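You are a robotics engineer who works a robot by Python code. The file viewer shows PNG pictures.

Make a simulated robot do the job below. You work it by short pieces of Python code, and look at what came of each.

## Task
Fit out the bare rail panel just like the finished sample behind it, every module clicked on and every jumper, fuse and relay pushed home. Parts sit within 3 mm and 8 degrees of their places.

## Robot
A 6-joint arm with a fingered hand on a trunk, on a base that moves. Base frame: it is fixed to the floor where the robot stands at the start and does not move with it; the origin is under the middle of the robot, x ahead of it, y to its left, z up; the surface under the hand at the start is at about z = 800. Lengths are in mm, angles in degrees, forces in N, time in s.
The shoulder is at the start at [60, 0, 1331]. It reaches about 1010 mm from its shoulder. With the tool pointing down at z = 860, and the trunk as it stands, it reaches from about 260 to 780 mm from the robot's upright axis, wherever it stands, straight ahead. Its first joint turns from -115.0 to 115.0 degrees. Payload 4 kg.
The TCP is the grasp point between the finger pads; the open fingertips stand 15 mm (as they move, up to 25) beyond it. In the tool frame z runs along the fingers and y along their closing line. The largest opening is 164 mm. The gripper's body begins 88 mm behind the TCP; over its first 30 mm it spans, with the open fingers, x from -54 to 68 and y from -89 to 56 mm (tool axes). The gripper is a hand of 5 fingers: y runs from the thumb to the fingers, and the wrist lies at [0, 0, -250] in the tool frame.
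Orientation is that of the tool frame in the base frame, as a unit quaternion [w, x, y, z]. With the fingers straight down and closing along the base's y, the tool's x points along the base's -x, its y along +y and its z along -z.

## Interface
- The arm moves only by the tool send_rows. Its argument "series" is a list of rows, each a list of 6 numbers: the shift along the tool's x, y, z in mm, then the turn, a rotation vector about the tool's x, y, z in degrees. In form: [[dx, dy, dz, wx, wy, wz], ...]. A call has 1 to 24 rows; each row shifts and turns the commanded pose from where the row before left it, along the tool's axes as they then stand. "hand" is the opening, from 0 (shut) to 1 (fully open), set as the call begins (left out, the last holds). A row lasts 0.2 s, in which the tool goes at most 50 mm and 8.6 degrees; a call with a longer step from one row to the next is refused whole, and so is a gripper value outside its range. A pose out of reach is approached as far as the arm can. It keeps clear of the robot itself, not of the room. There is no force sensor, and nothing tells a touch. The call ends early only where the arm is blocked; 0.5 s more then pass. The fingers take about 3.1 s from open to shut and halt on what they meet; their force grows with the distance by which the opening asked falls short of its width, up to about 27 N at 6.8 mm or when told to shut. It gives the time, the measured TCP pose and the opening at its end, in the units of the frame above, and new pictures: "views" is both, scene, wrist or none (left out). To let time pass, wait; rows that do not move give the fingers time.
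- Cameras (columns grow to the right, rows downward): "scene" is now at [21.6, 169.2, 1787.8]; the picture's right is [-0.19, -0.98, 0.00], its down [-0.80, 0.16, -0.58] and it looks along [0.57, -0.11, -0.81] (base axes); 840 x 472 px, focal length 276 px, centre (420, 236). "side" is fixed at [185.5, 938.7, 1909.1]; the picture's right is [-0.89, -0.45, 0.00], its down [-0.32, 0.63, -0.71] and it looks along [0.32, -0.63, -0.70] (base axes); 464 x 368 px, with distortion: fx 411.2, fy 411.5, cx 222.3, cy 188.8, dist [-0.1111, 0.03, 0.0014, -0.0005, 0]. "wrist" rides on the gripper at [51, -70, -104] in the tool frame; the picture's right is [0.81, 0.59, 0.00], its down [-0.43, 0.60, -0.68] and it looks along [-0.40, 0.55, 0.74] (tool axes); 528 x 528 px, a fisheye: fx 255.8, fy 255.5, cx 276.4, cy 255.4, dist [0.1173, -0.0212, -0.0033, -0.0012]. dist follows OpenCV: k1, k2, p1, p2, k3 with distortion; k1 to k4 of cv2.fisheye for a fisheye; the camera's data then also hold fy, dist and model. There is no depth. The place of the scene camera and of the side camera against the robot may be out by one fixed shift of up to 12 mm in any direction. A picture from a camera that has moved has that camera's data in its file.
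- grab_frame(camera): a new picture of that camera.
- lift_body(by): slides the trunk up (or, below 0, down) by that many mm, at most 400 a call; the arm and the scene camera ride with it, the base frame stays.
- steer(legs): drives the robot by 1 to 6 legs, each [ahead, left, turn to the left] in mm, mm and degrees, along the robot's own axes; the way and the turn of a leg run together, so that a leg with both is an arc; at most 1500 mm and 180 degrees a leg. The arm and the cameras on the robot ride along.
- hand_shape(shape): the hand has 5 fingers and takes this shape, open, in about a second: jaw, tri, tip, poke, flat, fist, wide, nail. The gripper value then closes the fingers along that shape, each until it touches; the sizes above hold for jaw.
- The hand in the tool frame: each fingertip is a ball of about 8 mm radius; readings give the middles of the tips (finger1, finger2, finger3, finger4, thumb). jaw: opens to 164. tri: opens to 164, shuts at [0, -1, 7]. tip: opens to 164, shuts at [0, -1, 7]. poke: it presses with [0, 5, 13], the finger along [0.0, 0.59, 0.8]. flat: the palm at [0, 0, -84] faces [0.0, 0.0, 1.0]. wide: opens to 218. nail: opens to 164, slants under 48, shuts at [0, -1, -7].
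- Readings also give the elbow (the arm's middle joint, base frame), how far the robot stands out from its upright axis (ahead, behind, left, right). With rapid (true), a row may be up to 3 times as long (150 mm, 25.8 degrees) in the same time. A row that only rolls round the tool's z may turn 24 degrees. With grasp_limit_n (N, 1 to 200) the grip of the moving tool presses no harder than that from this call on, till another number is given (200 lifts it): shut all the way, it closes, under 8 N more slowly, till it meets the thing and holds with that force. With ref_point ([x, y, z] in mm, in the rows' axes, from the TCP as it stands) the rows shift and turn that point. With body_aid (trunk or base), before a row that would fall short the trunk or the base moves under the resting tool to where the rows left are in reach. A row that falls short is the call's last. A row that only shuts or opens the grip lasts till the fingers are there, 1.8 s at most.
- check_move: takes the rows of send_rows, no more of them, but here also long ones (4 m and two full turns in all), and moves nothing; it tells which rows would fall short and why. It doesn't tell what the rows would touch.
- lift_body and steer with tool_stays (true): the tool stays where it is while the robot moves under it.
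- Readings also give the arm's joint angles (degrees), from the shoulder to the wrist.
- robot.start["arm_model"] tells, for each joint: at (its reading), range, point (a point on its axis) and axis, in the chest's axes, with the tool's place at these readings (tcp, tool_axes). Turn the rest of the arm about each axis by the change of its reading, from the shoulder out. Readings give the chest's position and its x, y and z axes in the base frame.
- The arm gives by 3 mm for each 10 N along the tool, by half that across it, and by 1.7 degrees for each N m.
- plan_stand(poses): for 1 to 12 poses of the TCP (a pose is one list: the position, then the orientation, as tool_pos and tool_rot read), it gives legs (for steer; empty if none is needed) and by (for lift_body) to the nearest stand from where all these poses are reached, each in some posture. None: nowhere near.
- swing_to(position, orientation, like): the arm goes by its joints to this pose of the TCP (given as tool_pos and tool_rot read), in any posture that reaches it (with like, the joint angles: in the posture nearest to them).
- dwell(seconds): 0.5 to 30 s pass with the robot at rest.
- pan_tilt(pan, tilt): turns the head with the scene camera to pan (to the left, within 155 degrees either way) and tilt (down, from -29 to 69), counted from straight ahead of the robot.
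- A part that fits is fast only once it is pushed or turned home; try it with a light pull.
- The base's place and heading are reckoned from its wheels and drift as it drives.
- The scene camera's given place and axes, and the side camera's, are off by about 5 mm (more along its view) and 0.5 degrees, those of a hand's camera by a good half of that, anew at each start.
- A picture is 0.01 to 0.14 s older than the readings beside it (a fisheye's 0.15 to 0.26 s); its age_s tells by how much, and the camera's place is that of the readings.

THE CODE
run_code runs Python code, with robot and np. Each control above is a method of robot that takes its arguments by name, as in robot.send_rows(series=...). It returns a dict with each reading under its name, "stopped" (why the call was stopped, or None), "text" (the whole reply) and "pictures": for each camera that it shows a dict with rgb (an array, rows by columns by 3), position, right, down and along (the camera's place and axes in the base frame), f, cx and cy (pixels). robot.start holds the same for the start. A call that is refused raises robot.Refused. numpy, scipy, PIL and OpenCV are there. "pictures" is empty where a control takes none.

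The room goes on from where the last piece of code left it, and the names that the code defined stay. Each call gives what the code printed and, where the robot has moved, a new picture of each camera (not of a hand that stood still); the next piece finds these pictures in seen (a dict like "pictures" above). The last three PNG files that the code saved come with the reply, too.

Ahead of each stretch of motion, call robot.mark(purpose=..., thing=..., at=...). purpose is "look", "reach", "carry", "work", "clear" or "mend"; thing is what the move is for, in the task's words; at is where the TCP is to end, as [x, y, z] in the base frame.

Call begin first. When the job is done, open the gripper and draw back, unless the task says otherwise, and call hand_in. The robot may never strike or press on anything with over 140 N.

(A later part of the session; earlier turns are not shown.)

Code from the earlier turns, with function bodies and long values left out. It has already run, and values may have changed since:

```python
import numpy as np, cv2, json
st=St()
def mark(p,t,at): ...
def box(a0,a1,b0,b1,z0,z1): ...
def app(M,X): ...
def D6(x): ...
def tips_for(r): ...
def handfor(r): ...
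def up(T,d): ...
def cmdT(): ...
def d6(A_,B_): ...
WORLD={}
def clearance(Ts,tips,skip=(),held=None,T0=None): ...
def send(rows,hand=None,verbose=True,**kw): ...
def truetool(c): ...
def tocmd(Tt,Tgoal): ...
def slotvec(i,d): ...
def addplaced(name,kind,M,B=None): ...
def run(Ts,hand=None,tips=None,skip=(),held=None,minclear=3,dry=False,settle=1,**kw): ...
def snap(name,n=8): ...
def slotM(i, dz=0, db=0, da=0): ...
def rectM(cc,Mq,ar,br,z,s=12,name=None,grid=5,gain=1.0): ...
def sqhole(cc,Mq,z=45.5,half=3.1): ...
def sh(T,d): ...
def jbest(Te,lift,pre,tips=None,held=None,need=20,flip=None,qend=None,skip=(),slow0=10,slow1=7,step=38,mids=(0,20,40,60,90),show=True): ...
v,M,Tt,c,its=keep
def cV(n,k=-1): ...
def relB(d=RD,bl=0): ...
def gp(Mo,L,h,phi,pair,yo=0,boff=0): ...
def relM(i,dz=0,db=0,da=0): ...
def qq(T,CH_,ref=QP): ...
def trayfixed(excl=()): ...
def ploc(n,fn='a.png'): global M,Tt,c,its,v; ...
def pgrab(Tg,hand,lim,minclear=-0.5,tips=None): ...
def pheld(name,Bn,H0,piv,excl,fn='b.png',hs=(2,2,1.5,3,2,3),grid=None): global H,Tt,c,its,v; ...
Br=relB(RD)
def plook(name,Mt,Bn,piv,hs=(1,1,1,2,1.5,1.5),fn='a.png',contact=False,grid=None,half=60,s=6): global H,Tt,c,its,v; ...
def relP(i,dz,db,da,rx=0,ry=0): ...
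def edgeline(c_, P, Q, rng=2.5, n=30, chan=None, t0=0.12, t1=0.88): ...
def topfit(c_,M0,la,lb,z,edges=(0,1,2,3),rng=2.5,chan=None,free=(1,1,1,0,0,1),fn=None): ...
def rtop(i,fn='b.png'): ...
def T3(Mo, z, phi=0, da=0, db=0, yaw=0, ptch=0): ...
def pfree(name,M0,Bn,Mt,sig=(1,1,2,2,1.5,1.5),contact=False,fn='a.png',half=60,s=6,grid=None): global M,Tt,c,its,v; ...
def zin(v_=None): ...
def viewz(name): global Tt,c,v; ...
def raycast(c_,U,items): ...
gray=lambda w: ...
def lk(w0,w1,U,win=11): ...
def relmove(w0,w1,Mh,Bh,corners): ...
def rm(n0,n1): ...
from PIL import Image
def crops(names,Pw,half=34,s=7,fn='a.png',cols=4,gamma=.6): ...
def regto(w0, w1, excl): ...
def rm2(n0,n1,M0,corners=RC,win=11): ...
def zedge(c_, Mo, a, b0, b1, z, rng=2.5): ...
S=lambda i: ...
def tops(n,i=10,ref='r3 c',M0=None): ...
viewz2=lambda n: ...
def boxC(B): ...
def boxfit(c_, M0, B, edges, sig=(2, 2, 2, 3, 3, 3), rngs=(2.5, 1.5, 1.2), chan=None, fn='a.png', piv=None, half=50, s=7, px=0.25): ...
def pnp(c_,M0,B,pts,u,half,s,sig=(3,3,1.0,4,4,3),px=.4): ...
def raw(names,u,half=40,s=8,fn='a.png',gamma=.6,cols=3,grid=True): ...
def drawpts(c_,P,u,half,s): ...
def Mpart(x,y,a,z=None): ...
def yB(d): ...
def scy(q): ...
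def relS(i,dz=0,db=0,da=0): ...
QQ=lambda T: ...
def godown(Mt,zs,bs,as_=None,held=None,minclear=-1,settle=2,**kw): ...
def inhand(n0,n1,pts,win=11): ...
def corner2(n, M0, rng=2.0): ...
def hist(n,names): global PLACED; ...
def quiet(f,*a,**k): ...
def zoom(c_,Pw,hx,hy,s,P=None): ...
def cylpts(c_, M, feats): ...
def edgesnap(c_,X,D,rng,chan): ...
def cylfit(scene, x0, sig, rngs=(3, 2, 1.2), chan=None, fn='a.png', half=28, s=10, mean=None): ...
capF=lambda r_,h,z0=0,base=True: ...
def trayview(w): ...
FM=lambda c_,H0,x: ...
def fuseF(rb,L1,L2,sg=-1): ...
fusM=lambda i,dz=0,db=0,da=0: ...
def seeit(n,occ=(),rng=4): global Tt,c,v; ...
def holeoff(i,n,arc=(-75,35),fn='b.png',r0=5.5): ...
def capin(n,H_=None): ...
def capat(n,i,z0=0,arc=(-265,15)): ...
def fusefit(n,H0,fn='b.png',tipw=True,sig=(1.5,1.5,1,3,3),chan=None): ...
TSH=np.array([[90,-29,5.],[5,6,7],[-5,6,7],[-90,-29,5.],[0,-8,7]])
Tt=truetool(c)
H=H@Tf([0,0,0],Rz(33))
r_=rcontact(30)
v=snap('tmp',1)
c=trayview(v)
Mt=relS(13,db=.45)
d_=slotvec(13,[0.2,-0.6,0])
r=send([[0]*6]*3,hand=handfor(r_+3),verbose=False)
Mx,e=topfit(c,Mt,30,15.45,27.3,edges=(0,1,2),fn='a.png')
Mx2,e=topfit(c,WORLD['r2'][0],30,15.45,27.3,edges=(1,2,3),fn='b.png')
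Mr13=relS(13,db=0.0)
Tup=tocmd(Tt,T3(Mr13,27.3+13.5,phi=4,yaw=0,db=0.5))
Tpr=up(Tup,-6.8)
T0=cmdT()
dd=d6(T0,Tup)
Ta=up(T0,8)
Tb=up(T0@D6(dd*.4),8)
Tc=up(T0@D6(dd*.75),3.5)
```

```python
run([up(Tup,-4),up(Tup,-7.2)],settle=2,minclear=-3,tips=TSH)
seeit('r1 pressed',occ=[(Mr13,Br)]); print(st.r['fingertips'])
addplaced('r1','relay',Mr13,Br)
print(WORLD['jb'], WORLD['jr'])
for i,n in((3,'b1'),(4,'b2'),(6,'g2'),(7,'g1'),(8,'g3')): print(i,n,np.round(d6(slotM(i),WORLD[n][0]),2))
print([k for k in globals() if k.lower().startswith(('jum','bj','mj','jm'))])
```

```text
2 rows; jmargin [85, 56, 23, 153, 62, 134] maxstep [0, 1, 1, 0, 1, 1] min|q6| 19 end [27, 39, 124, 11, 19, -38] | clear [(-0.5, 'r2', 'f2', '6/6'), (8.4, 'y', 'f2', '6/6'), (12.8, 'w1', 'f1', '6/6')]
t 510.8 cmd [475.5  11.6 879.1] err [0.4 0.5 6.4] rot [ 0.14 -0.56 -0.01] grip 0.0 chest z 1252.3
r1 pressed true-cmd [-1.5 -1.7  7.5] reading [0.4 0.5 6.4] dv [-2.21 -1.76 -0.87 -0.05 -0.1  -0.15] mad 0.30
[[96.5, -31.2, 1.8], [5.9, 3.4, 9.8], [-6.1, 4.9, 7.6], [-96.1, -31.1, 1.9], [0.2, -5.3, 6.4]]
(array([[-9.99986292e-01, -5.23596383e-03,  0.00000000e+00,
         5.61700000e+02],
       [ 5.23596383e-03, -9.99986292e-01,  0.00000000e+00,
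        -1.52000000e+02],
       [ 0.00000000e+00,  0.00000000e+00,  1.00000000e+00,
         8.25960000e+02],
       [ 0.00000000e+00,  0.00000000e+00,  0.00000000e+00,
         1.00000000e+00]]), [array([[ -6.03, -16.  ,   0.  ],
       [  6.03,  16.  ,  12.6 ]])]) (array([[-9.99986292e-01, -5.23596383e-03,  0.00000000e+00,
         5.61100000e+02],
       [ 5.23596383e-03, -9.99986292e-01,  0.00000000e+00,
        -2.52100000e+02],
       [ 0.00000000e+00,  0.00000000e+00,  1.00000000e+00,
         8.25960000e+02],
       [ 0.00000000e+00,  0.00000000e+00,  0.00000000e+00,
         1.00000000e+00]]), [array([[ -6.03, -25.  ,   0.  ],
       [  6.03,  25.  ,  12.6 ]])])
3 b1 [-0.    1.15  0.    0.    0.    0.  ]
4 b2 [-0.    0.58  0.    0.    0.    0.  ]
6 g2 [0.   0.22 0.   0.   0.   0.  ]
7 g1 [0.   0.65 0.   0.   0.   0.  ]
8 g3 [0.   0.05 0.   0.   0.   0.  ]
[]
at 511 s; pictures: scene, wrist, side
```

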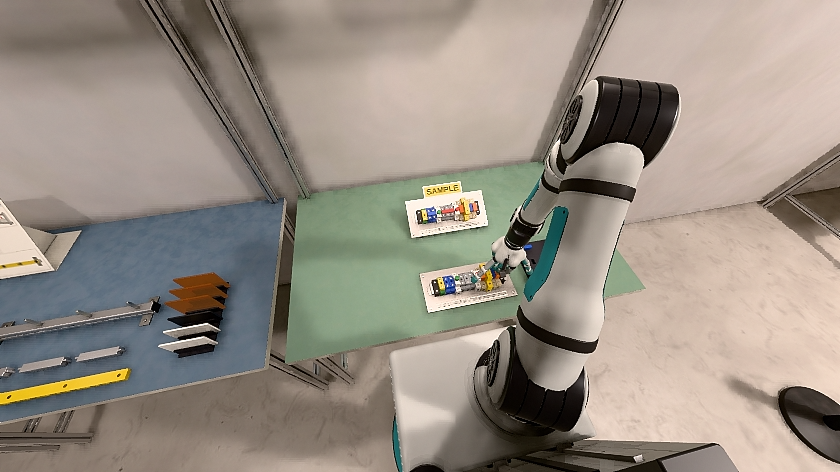

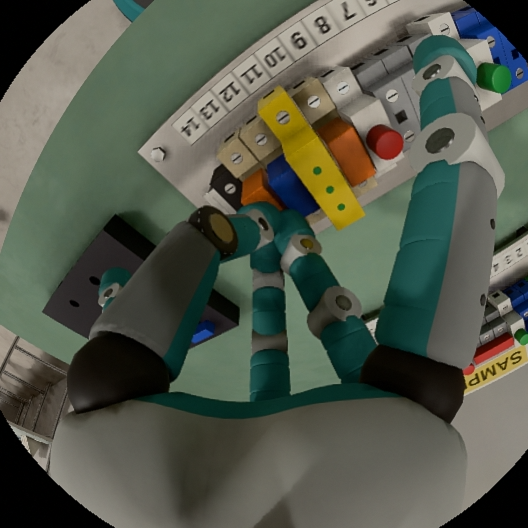

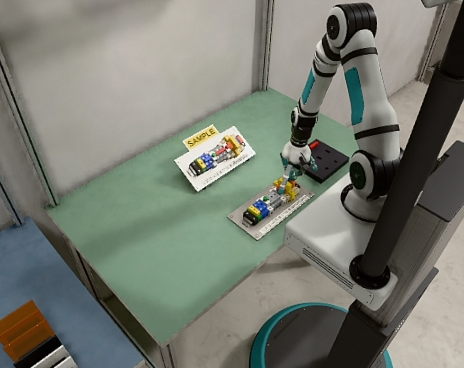

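```python
Mjb,Bjb=WORLD['jb']; Mjr,Bjr=WORLD['jr']
JB=lambda dz=0,db=0,da=0:slotM(3.5,dz=45.5+dz,db=.85+db,da=da)
JR=lambda dz=0,db=0,da=0:slotM(7,dz=45.5+dz,db=.35+db,da=da)
print(np.round(d6(slotM(3),slotM(3,db=1,da=2)),2))
TJ=np.array([[98.2,-31.5,1.0],[8.8,12,6.4],[-8.8,12,6.4],[-98.3,-32.1,-0.8],[0,-14.5,6.4]])
for db in(0,-2,-3,-4,-5):
    Tp=T3(JB(),10.2,da=-.5,db=db); print('blue',db,clearance([Tp],TJ),'open',clearance([Tp],tips_for(19))[:3],QQ(Tp))
for db in(0,-2):
    Tp=T3(JR(),10.2,da=-.5,db=db); print('red',db,clearance([Tp],TJ),'open',clearance([Tp],tips_for(19))[:3],QQ(Tp))
for n,Mo,db in(('jb',Mjb,-3.5),('jr',Mjr,0)):
    Tg=T3(Mo,10.2,da=-.5,db=db); print(n,clearance([Tg],tips_for(21),skip=(n,)),clearance([Tg],TJ,skip=(n,)),QQ(Tg))
print(WORLD['w2'][1])
```

```text
[2. 1. 0. 0. 0. 0.]
blue 0 [(1.0, 'w2', 'f3', '1/1'), (2.3, 'b1', 'f2', '1/1'), (2.3, 'b2', 'f3', '1/1'), (3.0, 'fg', 'f3', '1/1')] open [(-1.3, 'w2', 'f3', '1/1'), (2.2, 'b1', 'f2', '1/1'), (2.2, 'b2', 'f3', '1/1')] [0, 37, 132, 0, 11, 0]
blue -2 [(2.3, 'b1', 'f2', '1/1'), (2.3, 'b2', 'f3', '1/1'), (2.7, 'w2', 'f3', '1/1'), (4.5, 'fg', 'f3', '1/1')] open [(0.6, 'w2', 'f3', '1/1'), (2.2, 'b1', 'f2', '1/1'), (2.2, 'b2', 'f3', '1/1')] [0, 37, 132, 0, 11, 1]
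blue -3 [(2.3, 'b1', 'f2', '1/1'), (2.3, 'b2', 'f3', '1/1'), (3.6, 'w2', 'f3', '1/1'), (4.3, 'pe', 'f2', '1/1')] open [(1.4, 'w2', 'f3', '1/1'), (2.2, 'b1', 'f2', '1/1'), (2.2, 'b2', 'f3', '1/1')] [-1, 37, 132, 0, 11, 1]
blue -4 [(2.3, 'b1', 'f2', '1/1'), (2.3, 'b2', 'f3', '1/1'), (3.7, 'pe', 'f2', '1/1'), (4.5, 'w2', 'f3', '1/1')] open [(2.2, 'b1', 'f2', '1/1'), (2.2, 'b2', 'f3', '1/1'), (2.3, 'w2', 'f3', '1/1')] [-1, 37, 132, 0, 11, 1]
blue -5 [(2.3, 'b1', 'f2', '1/1'), (2.3, 'b2', 'f3', '1/1'), (3.2, 'pe', 'f2', '1/1'), (5.4, 'w2', 'f3', '1/1')] open [(2.2, 'b1', 'f2', '1/1'), (2.2, 'b2', 'f3', '1/1'), (2.3, 'pe', 'f2', '1/1')] [-1, 37, 132, 0, 11, 1]
red 0 [(2.3, 'g1', 'f3', '1/1'), (2.3, 'g2', 'f2', '1/1'), (2.3, 'g3', 'f3', '1/1'), (9.2, 'w1', 'f3', '1/1')] open [(2.2, 'g1', 'th', '1/1'), (2.2, 'g2', 'f2', '1/1'), (2.2, 'g3', 'f3', '1/1')] [10, 37, 131, 0, 11, -10]
red -2 [(2.3, 'g1', 'f3', '1/1'), (2.3, 'g2', 'f2', '1/1'), (2.5, 'g3', 'f3', '1/1'), (8.3, 'w2', 'f2', '1/1')] open [(2.2, 'g1', 'th', '1/1'), (2.2, 'g2', 'f2', '1/1'), (2.2, 'g3', 'f3', '1/1')] [9, 37, 131, 0, 11, -9]
jb [(2.2, 'tray', 'f2', '1/1'), (25.6, 'jr', 'f4', '1/1'), (27.7, 'table', 'f2', '1/1'), (30.1, 'k2', 'f1', '1/1')] [(2.3, 'tray', 'f2', '1/1'), (17.8, 'jr', 'f4', '1/1'), (26.2, 'panel', 'f1', '1/1'), (27.8, 'table', 'f2', '1/1')] [36, 56, 93, 0, 31, -36]
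jr [(2.2, 'tray', 'f2', '1/1'), (25.7, 'jb', 'f1', '1/1'), (27.7, 'table', 'f2', '1/1'), (92.3, 'panel', 'f1', '1/1')] [(2.3, 'tray', 'f2', '1/1'), (17.6, 'jb', 'f1', '1/1'), (27.8, 'table', 'f2', '1/1'), (100.5, 'panel', 'f1', '1/1')] [44, 63, 76, 0, 40, -44]
[array([[-35.35,  -8.7 ,   5.  ],
       [ 35.35,   8.7 ,  30.8 ]]), array([[-26.3 ,  -8.45,   0.  ],
       [-18.6 ,   8.45,   5.  ]]), array([[18.6 , -8.45,  0.  ],
       [26.3 ,  8.45,  5.  ]]), array([[-18.2,  -8.7,  30.8],
       [ 18.2,   8.7,  53. ]])]
at 511 s; pictures: none, as the robot has not moved
```

```python
Th=sh(up(T3(Mjb,10.4,da=-.5,db=-4),22),[2.3,3.3,0])
mark('reach','blue jumper',up(Th,-22)[:3,3])
run([up(cmdT(),10),up(cmdT(),22)],settle=0,minclear=-3,skip=('r1','r2'))
Ts,cl=jbest(Th,[4,-12,8],[0,8,20],tips=tips_for(21),need=12,slow0=24)
run(Ts,hand=handfor(21),tips=tips_for(21),settle=2)
ploc('jb'); st.dvl=v['dv']
```

```text
2 rows; jmargin [85, 53, 22, 154, 60, 135] maxstep [0, 2, 1, 2, 1, 2] min|q6| 20 end [27, 35, 125, 10, 21, -37] | clear [(8.6, 'y', 'f2', '1/6'), (20.7, 'fr', 'f1', '1/6'), (22.1, 'w1', 'f1', '1/6')]
t 511.7 cmd [475.5  11.6 901.1] err [0.1 0.1 0.1] rot [ 0.06 -0.09  0.16] grip 0.0 chest z 1251.6
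0 7 [(21.3, 'y', 'f1', '18/25'), (31.6, 'r1', 'th', '1/25')]
7 rows; jmargin [76, 55, 26, 156, 48, 135] maxstep [2, 3, 6, 2, 3, 1] min|q6| 22 end [36, 53, 94, 0, 33, -36] | clear [(15.3, 'jb', 'th', '21/21'), (19.9, 'y', 'f2', '1/21'), (21.3, 'r1', 'th', '1/21')]
t 513.9 cmd [ 564.5 -144.7  864.9] err [-1.5 -0.3  0. ] rot [0.07 0.09 0.17] grip 26.3 chest z 1252.4
fit n=241 median 0.10 px, inliers 0.99
dv [-3.25 -1.11  0.76  0.17 -0.02 -0.05] part [-0.17  0.02  0.01 -0.09  0.27  0.13] true-cmd [-2.14 -3.43 -0.49]
tips in part [[35.6, -114.9, 48.0], [-18.4, -16.7, 31.2], [-19.0, 8.9, 31.0], [36.1, 108.7, 49.8], [20.7, -4.0, 30.7]]
at 514 s; pictures: scene, wrist, side, a.png
```

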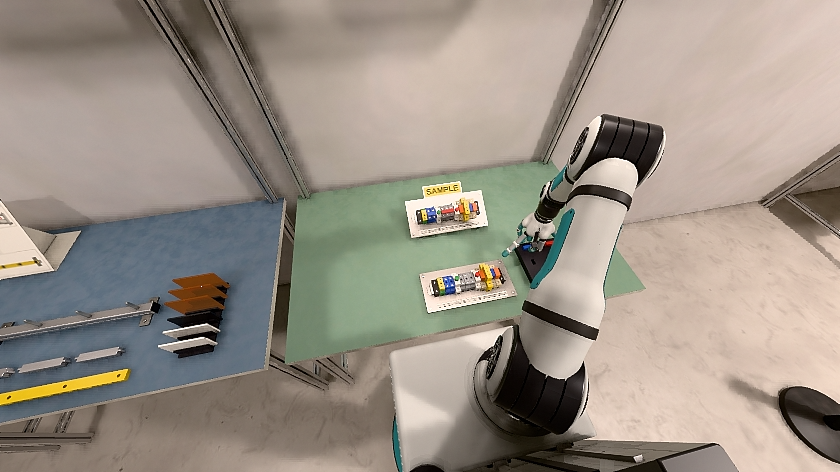

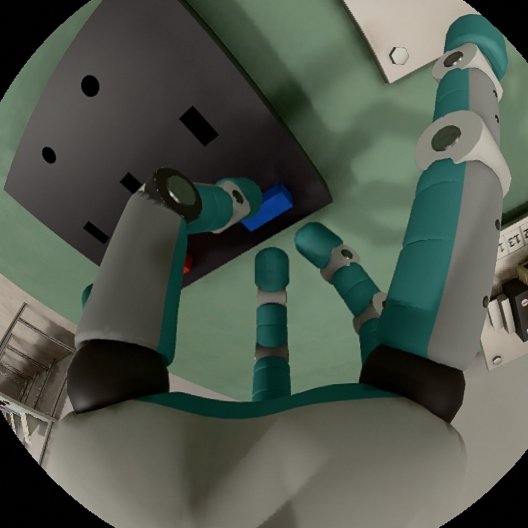

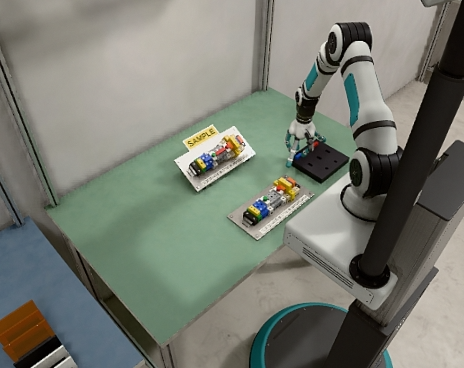

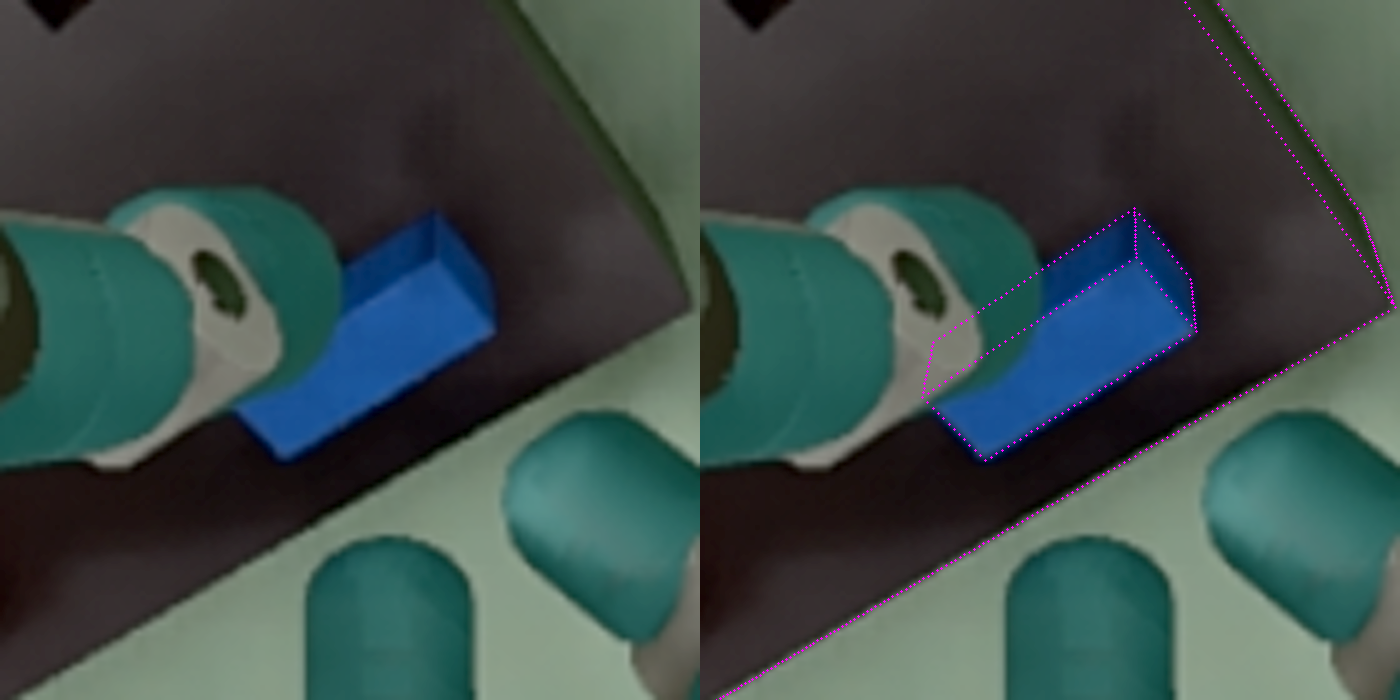

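```python
Mj2=M.copy(); WORLD.pop('jb')
pgrab(T3(Mj2,10.2,da=-1.0,db=-3.8),handfor(12.3),4)
send([[0]*6],verbose=False); print(st.r['fingertips'])
v=snap('tmp',1); c=trayview(v); H0=np.linalg.inv(truetool(c))@Mj2
pheld('jb gripped',Bjb,H0,10,('jb',),hs=(2,2,1,3,4,3))
```

```text
to grasp [-0.1  0.5 21.7 -0.4  0.1  0.1]
3 rows; jmargin [76, 72, 53, 163, 49, 136] maxstep [0, 2, 1, 0, 1, 0] min|q6| 31 end [36, 56, 93, 1, 31, -36] | clear [(1.2, 'tray', 'th', '9/9'), (23.4, 'jr', 'f4', '9/9'), (26.7, 'table', 'th', '9/9')]
t 514.9 cmd [ 565.  -144.8  843.2] err [ 1.8 -0.  -1.1] rot [-0.19 -0.07 -0.21] grip 26.3 chest z 1252.4
grip 13.1 [[102.5, -32.7, -2.1], [8.1, 11.6, 5.5], [-7.7, 12.1, 5.8], [-100.0, -31.8, -0.9], [0.3, -12.5, 5.5]]
[[99.1, -31.9, 1.0], [8.1, 11.6, 5.5], [-7.7, 12.1, 5.8], [-97.7, -32.1, 0.6], [0.3, -12.5, 5.5]]
fit n=80 median 0.07 px, inliers 1.00
fit n=163 median 0.10 px, inliers 0.99
dh [-1.02  0.26  1.06  0.99 -2.2   0.  ] true-cmd [-1.64 -3.3  -0.72] tips in part [[30.8, -103.4, 14.6], [-12.2, -12.2, 10.6], [-12.6, 3.6, 10.1], [32.4, 93.4, 12.3], [12.0, -4.6, 9.5]]
at 517 s; pictures: scene, wrist, side, b.png
```

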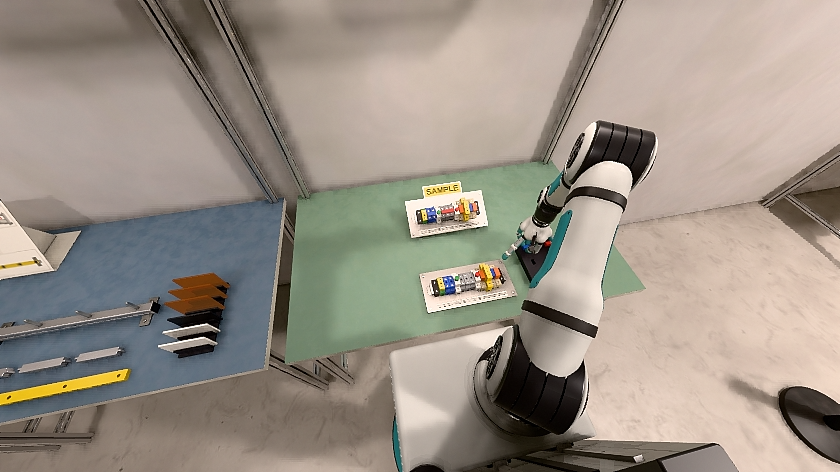

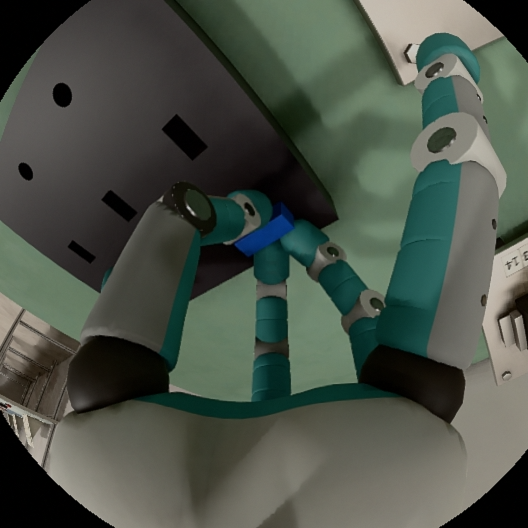

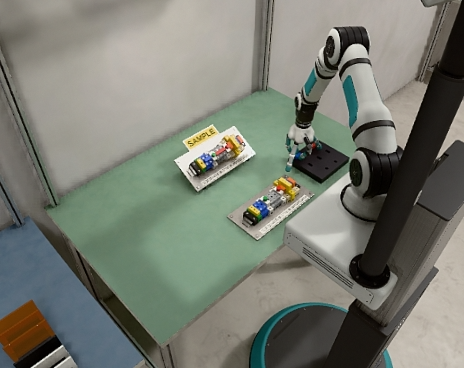

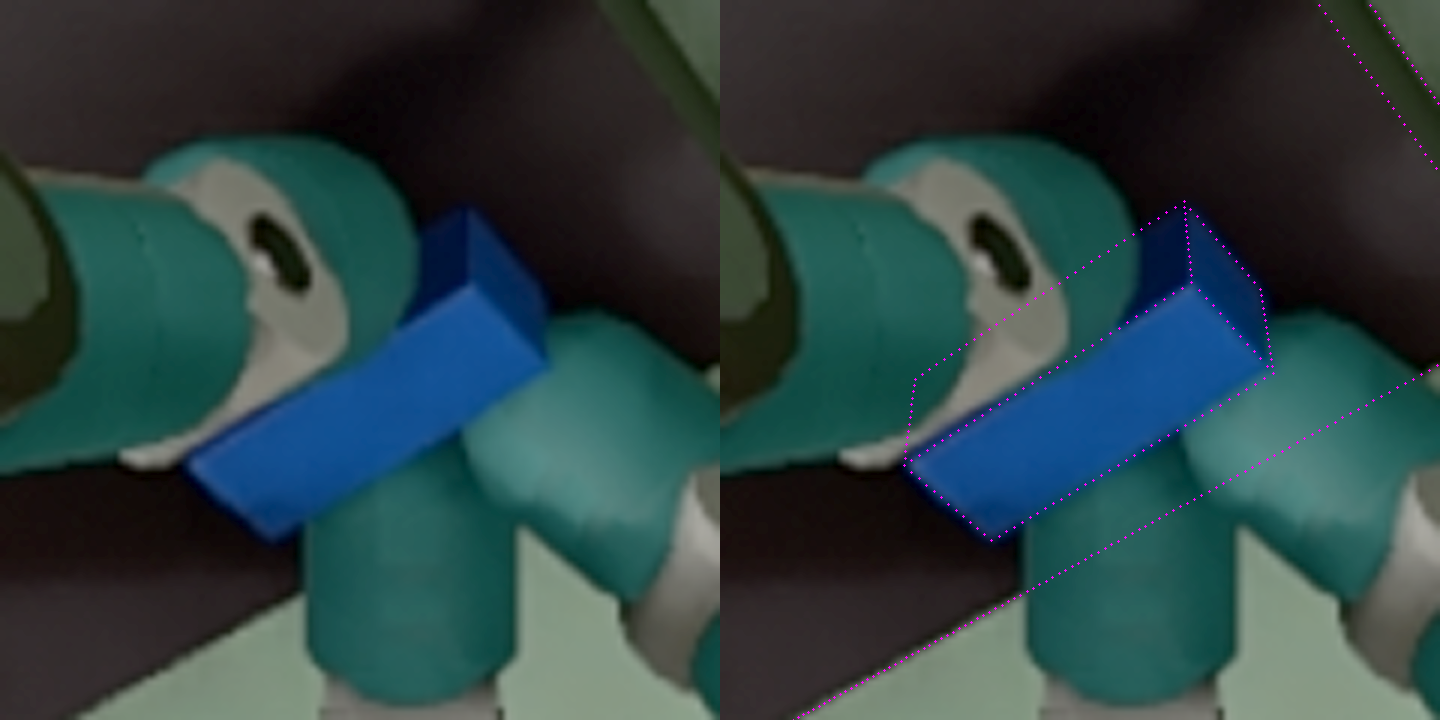

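```python
mark('carry','blue jumper',(JB()@np.linalg.inv(H))[:3,3])
T0=cmdT(); run([up(T0,6),up(T0,15),up(T0,30)],settle=2,minclear=-1)
pheld('jb lifted',Bjb,H,10,('jb',),hs=(1,1,1,3,4,2))
raw(['jb gripped','jb lifted'],(272,218),half=45,s=8,cols=2,gamma=.5)
```

```text
3 rows; jmargin [76, 70, 52, 163, 48, 136] maxstep [0, 2, 1, 0, 1, 0] min|q6| 30 end [36, 52, 95, 1, 33, -36] | clear [(5.5, 'tray', 'f3', '1/9'), (15.3, 'jr', 'f4', '1/9'), (28.7, 'panel', 'f1', '1/9')]
t 518.5 cmd [ 565.  -144.8  873.2] err [-0.3 -1.1 -0.2] rot [-0.19 -0.07 -0.21] grip 13.1 chest z 1252.4
fit n=198 median 0.10 px, inliers 0.98
dh [-0.2   0.05 -0.29 -0.76 -0.16  0.26] true-cmd [-1.81 -3.07 -0.75] tips in part [[30.6, -103.7, 13.4], [-12.0, -12.2, 10.7], [-12.4, 3.6, 10.5], [33.0, 93.1, 13.8], [12.1, -4.7, 9.7]]
at 518 s; pictures: scene, wrist, side, b.png, a.png
```

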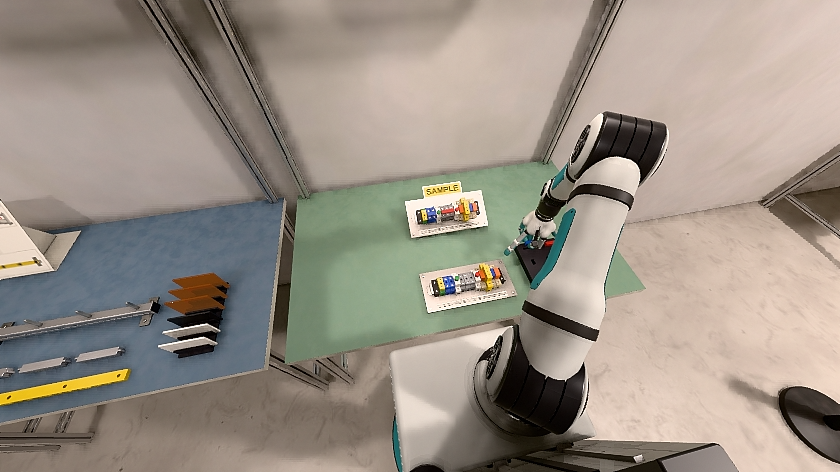

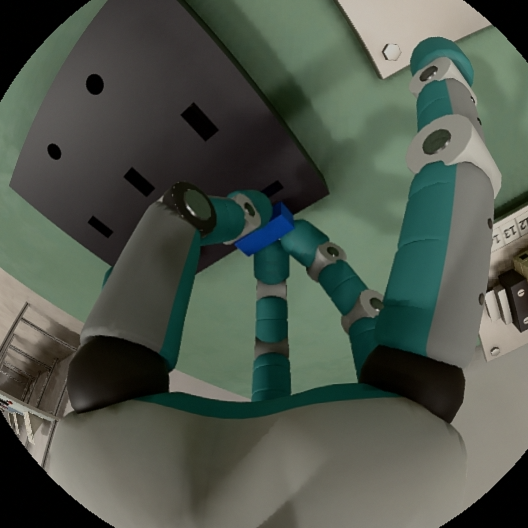

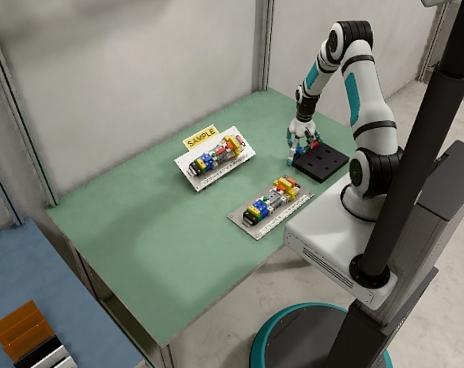

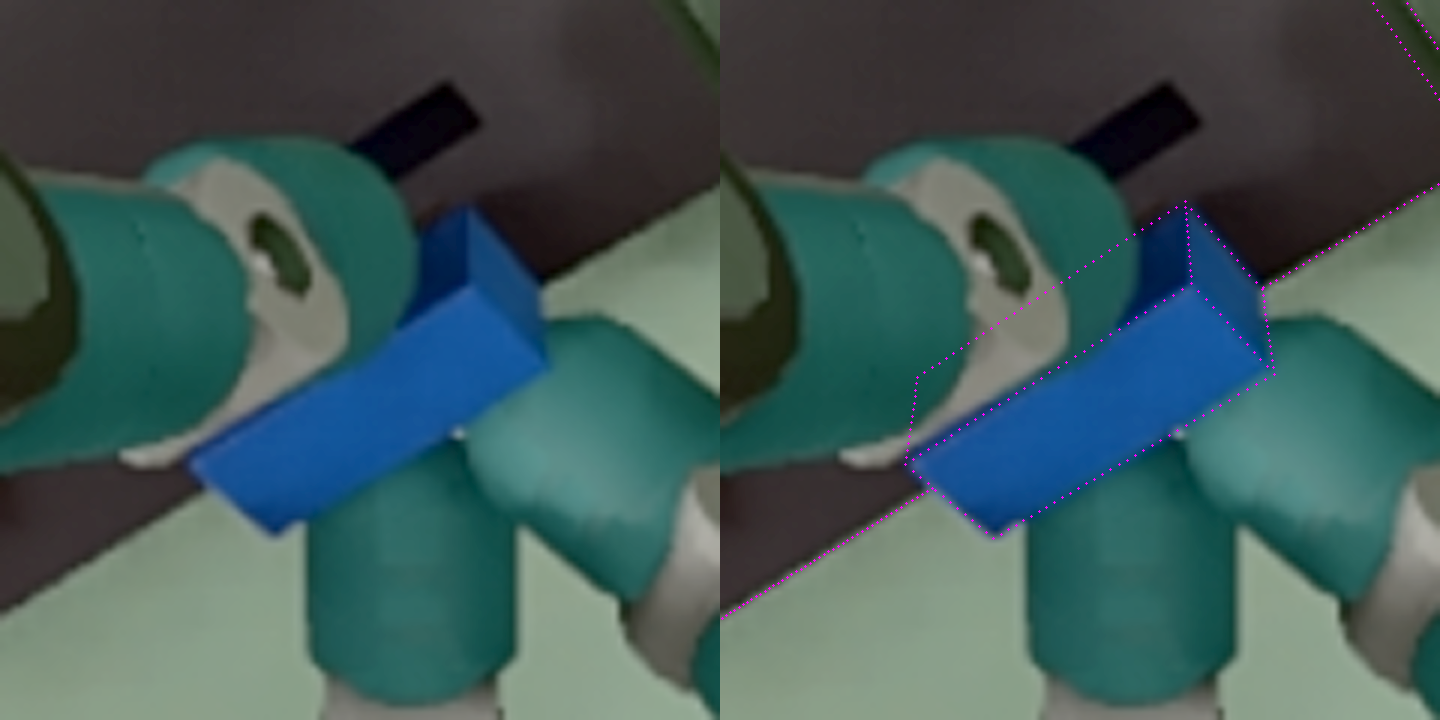

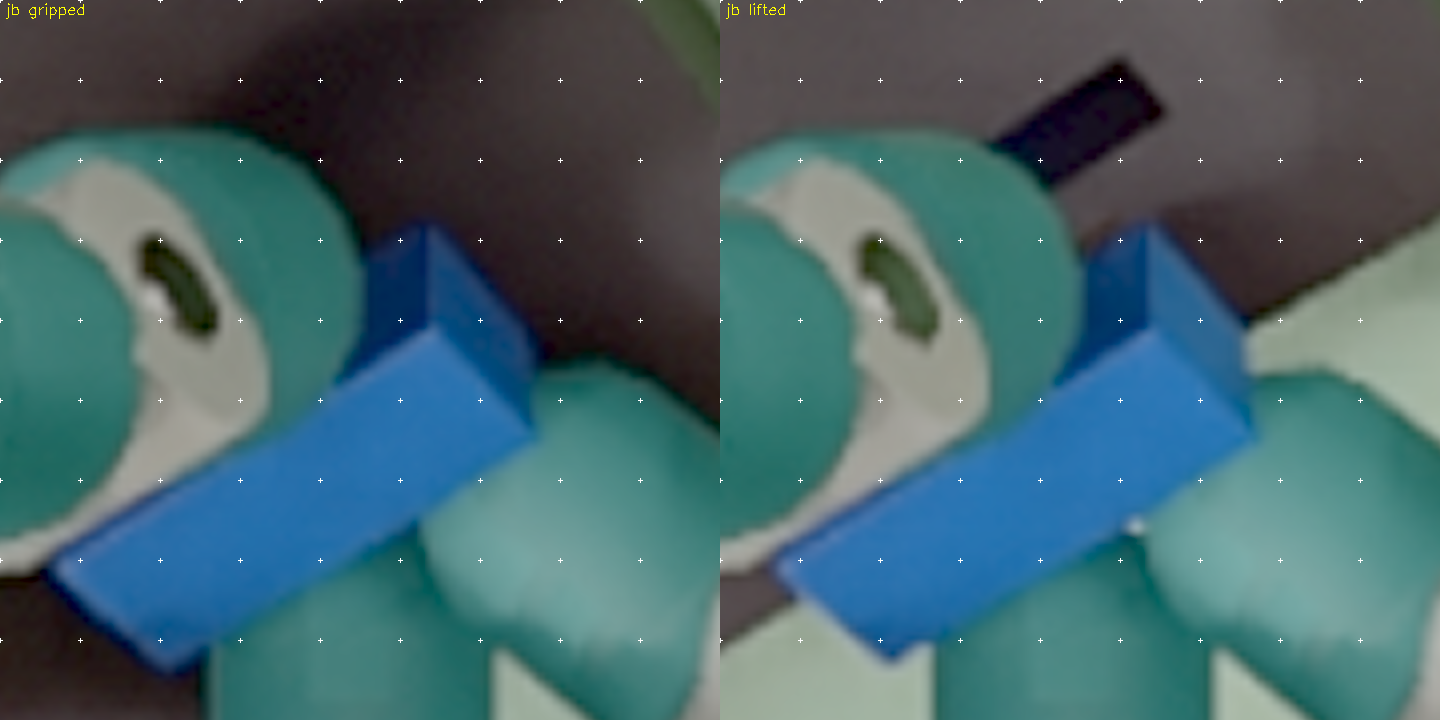

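```python
c_=cV('jb lifted'); Mh=truetool(c_)@H
P=np.vstack([app(Mh,[[a,b,-L] for a,b in [(2,-11+t) for t in np.linspace(0,4,6)]+[(2-t,-11) for t in np.linspace(0,4,6)]]) for L in(8,12)])
A=zoom(c_,app(Mh,[[2,-10,-6]])[0],14,14,24); B=zoom(c_,app(Mh,[[2,-10,-6]])[0],14,14,24,P)
Image.fromarray((255*np.clip(np.hstack([A,B])/110.,0,1)**.8).astype(np.uint8)).save('a.png')
im=rectM(c_,Mj2,(-10,10.01),(-20,5.01),0,20,grid=0); Image.fromarray((255*np.clip(im/110.,0,1)**.8).astype(np.uint8)).save('b.png'); print(im.shape)
g=im.astype(float).mean(2); print(np.round(g[::4,200:240].mean(1)).astype(int)); print(np.round(g[180:220,::4].mean(0)).astype(int))
```

```text
(401, 501, 3)
[18 19 20 21 22 22 22 23 23 23 24 24 24 24 25 25 25 26 26 26 26 26 26 27
 27 27 28 29 30 30 30 28 24 20 14  9  6  3  2  1  1  2  2  2  2  2  2  2
  2  2  2  2  2  2  2  2  2  2  1  1  1  1  0  0  0  1  2  6 11 17 22 27
 29 30 31 30 30 29 29 29 29 29 29 29 29 29 29 29 29 30 30 30 30 30 30 29
 29 30 30 31 31]
[35 35 35 35 35 34 34 34 34 34 34 34 33 33 32 32 32 32 32 32 32 32 32 32
 32 32 32 33 33 33 32 32 29 25 19 12  6  3  1  1  1  1  1  2  2  2  2  2
  2  2  2  2  2  2  2  2  2  2  2  2  2  2  2  2  2  2  2  3  3  3  3  3
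  3  3  2  2  3  3  3  3  3  3  3  3  3  3  3  3  3  3  3  3  2  2  3  3
  6 10 15 20 26 31 35 38 40 40 40 40 40 39 39 39 39 39 39 40 40 40 40 40
 40 41 41 41 41 41]
at 518 s; pictures: a.png, b.png
```

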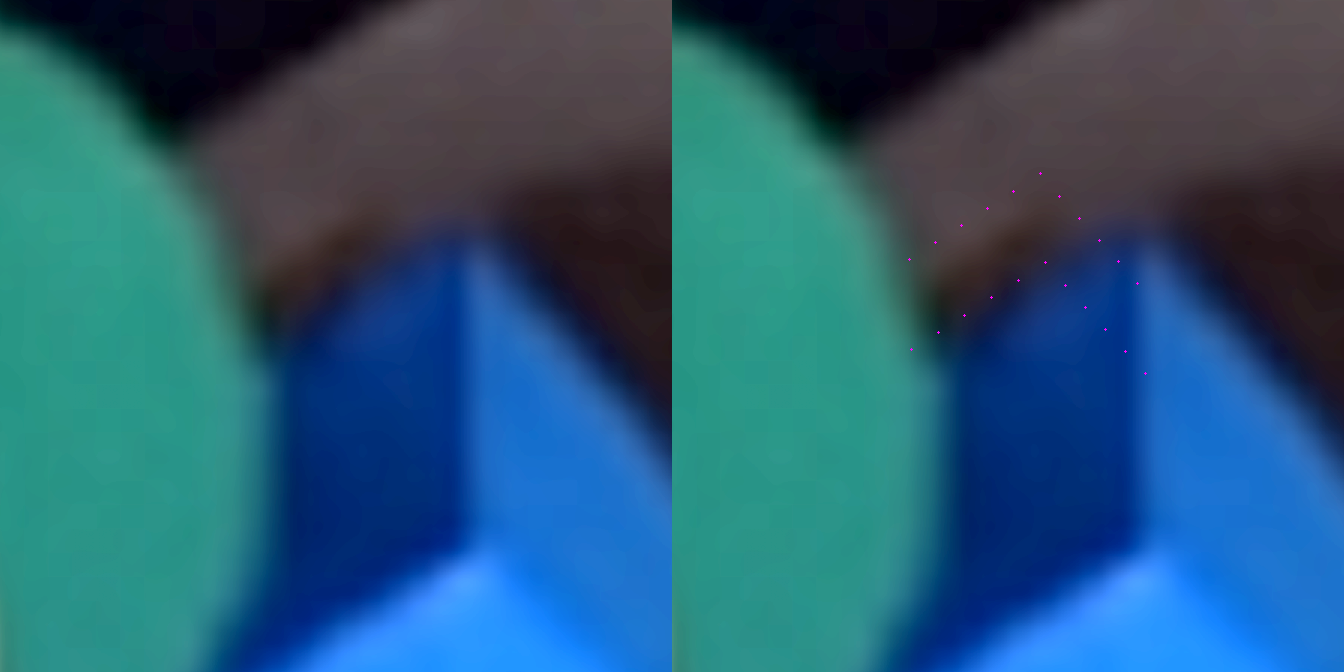

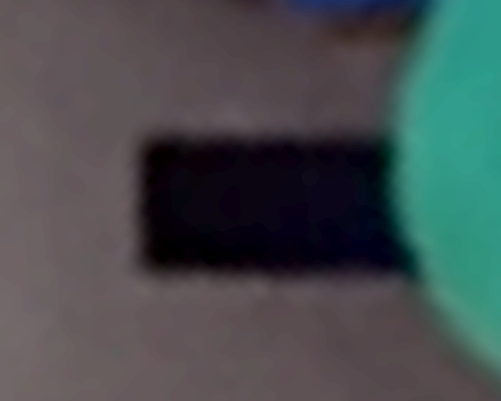

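```python
Bjb2=Bjb+[box(-2.5,2.5,-11.5,11.5,-10.5,0)]; Hi=np.linalg.inv(H)
Te=sh(JB(dz=21,db=-1.5)@Hi,[2.5,1.2,-.6])
Ts,cl=jbest(Te,[-6,8,34],[0,0,26],held=(H,Bjb2),need=16,slow0=24)
run(Ts,held=(H,Bjb2),settle=2)
plook('jb over',JB(),Bjb,10,hs=(.5,.5,.4,1.5,2,1),half=50,s=7)
for i in(2,3,4): print(i,sqhole(c,slotM(i)))
```

```text
0 12 [(24.2, 'y', 'f4', '59/64'), (24.9, 'fg', 'held', '64/64')]
12 rows; jmargin [77, 48, 12, 163, 48, 137] maxstep [4, 4, 4, 0, 3, 4] min|q6| 10 end [-1, 33, 135, -1, 10, 2] | clear [(5.5, 'fg', 'held', '36/36'), (8.9, 'w2', 'held', '36/36'), (9.9, 'b1', 'held', '36/36')]
t 522.1 cmd [475.5 189.  891.9] err [-0.  -0.7 -0.2] rot [-0.14  0.43  0.08] grip 11.2 chest z 1251.8
fit n=1674 median 0.26 px, inliers 0.91
dv [ 0.5  -3.15 -1.14 -0.19 -0.05 -0.25] dh [ 0.5  -0.23 -0.23 -0.74  2.56  0.1 ] sd [0.19 0.14 0.28 0.49 0.92 0.34]
VS PLACE [ 1.12 -3.25 21.09 -0.57  2.44  0.42] true-cmd [-3.55  0.25  0.9 ] tips in part [[29.3, -102.8, 14.5], [-12.2, -10.6, 9.2], [-11.5, 4.2, 9.6], [32.5, 93.2, 16.6], [11.9, -4.5, 8.1]]
2 [0.03 0.29 6.06 6.11]
3 [-0.25  0.61  5.91  5.17]
4 [-0.63 -0.04  4.67  4.4 ]
at 522 s; pictures: scene, wrist, side, a.png
```

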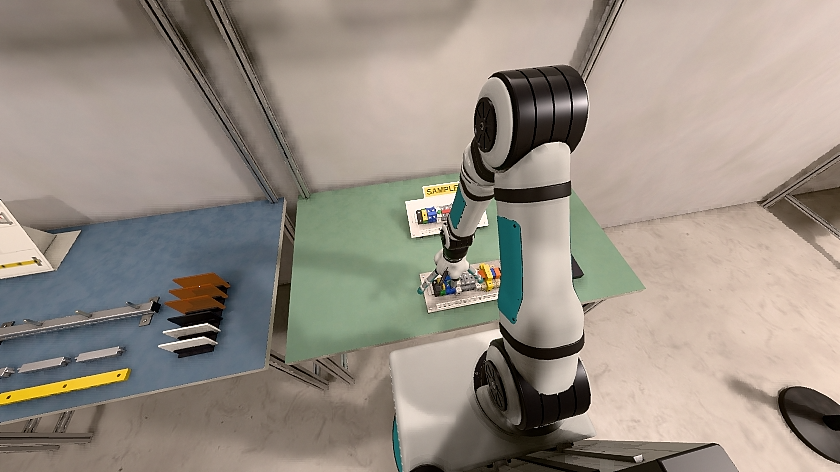

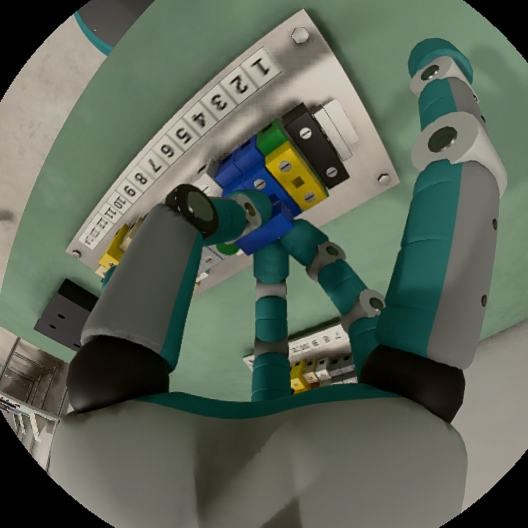

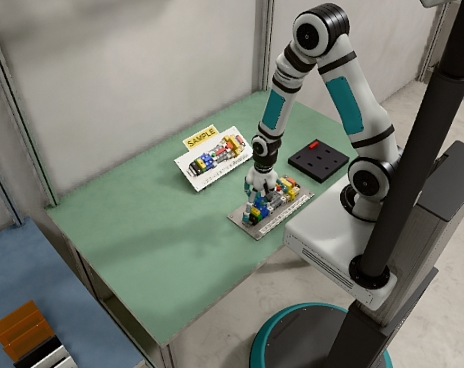

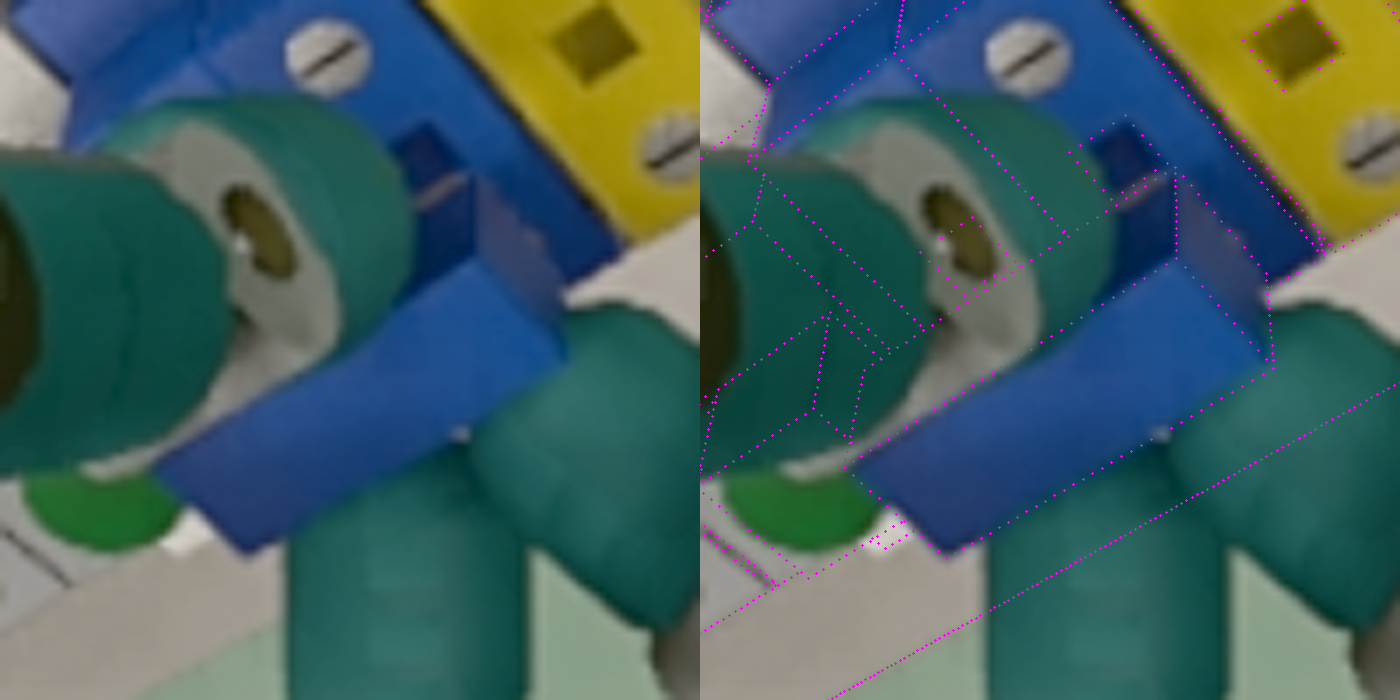

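```python
raw(['jb lifted','jb over'],(268,226),half=36,s=10,cols=2,gamma=.5)
raw(['jb lifted','jb over'],(278,206),half=14,s=25,cols=2,gamma=.5,fn='b.png')
```

```text
at 522 s; pictures: a.png, b.png
```

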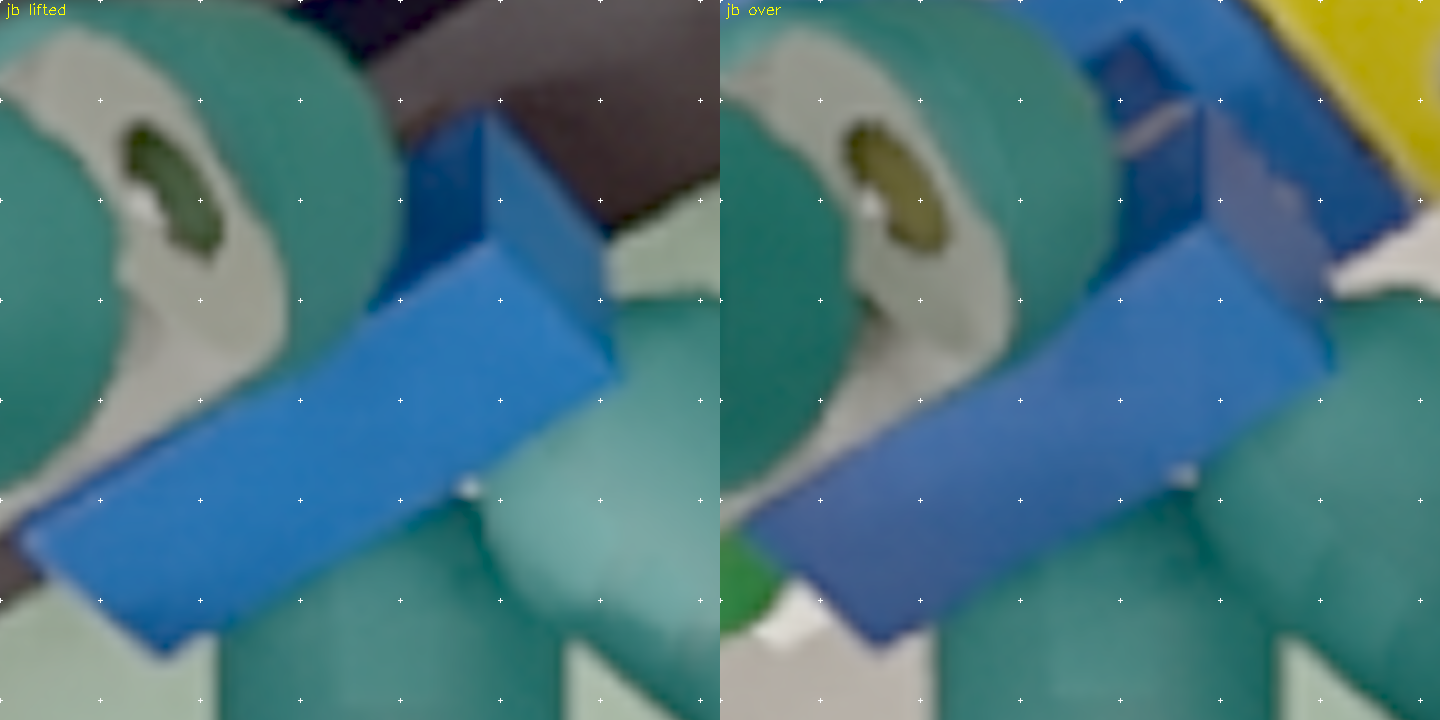

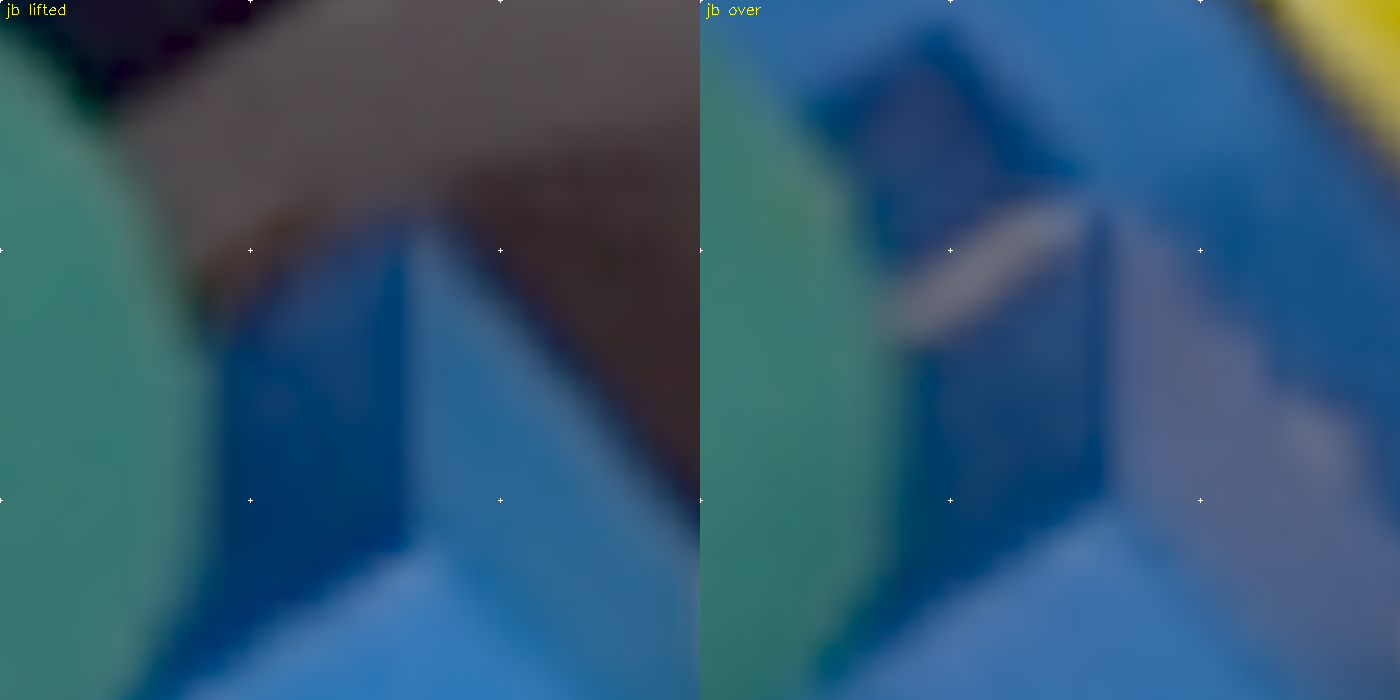

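```python
ims=[]
for n in('jb over','fg over','fg low','fg home'):
    cc=cV(n); im=rectM(cc,slotM(3),(-10,10.01),(-27,27.01),45.5,14,grid=0); im=(255*np.clip(im/255.,0,1)**.6).astype(np.uint8).copy()
    for k,b0 in((-18,.3),(0,1.15),(18,.58)):
        for a in(-3.1,3.1):
            for b in(-3.1,3.1): cv2.drawMarker(im,(int(round((27+k+b0+b)*14)),int(round((10+a)*14))),(255,0,255),cv2.MARKER_CROSS,7,1)
    ims.append(im); print(n,[sqhole(cc,slotM(i)).tolist() for i in(2,3,4)])
Image.fromarray(np.vstack(ims)).save('a.png')
```

```text
jb over [[0.03, 0.29, 6.06, 6.11], [-0.25, 0.61, 5.91, 5.17], [-0.63, -0.04, 4.67, 4.4]]
fg over [[-0.06, 0.26, 6.08, 6.12], [-0.39, 1.0, 6.27, 6.16], [-0.09, 0.3, 6.02, 5.84]]
fg low [[-0.11, 0.28, 6.05, 6.04], [-0.36, 1.0, 6.27, 6.29], [-0.08, 0.36, 6.05, 6.07]]
fg home [[-0.11, 0.48, 6.09, 6.22], [-0.31, 1.15, 6.37, 6.03], [-0.06, 0.35, 6.0, 5.63]]
at 522 s; pictures: a.png
```

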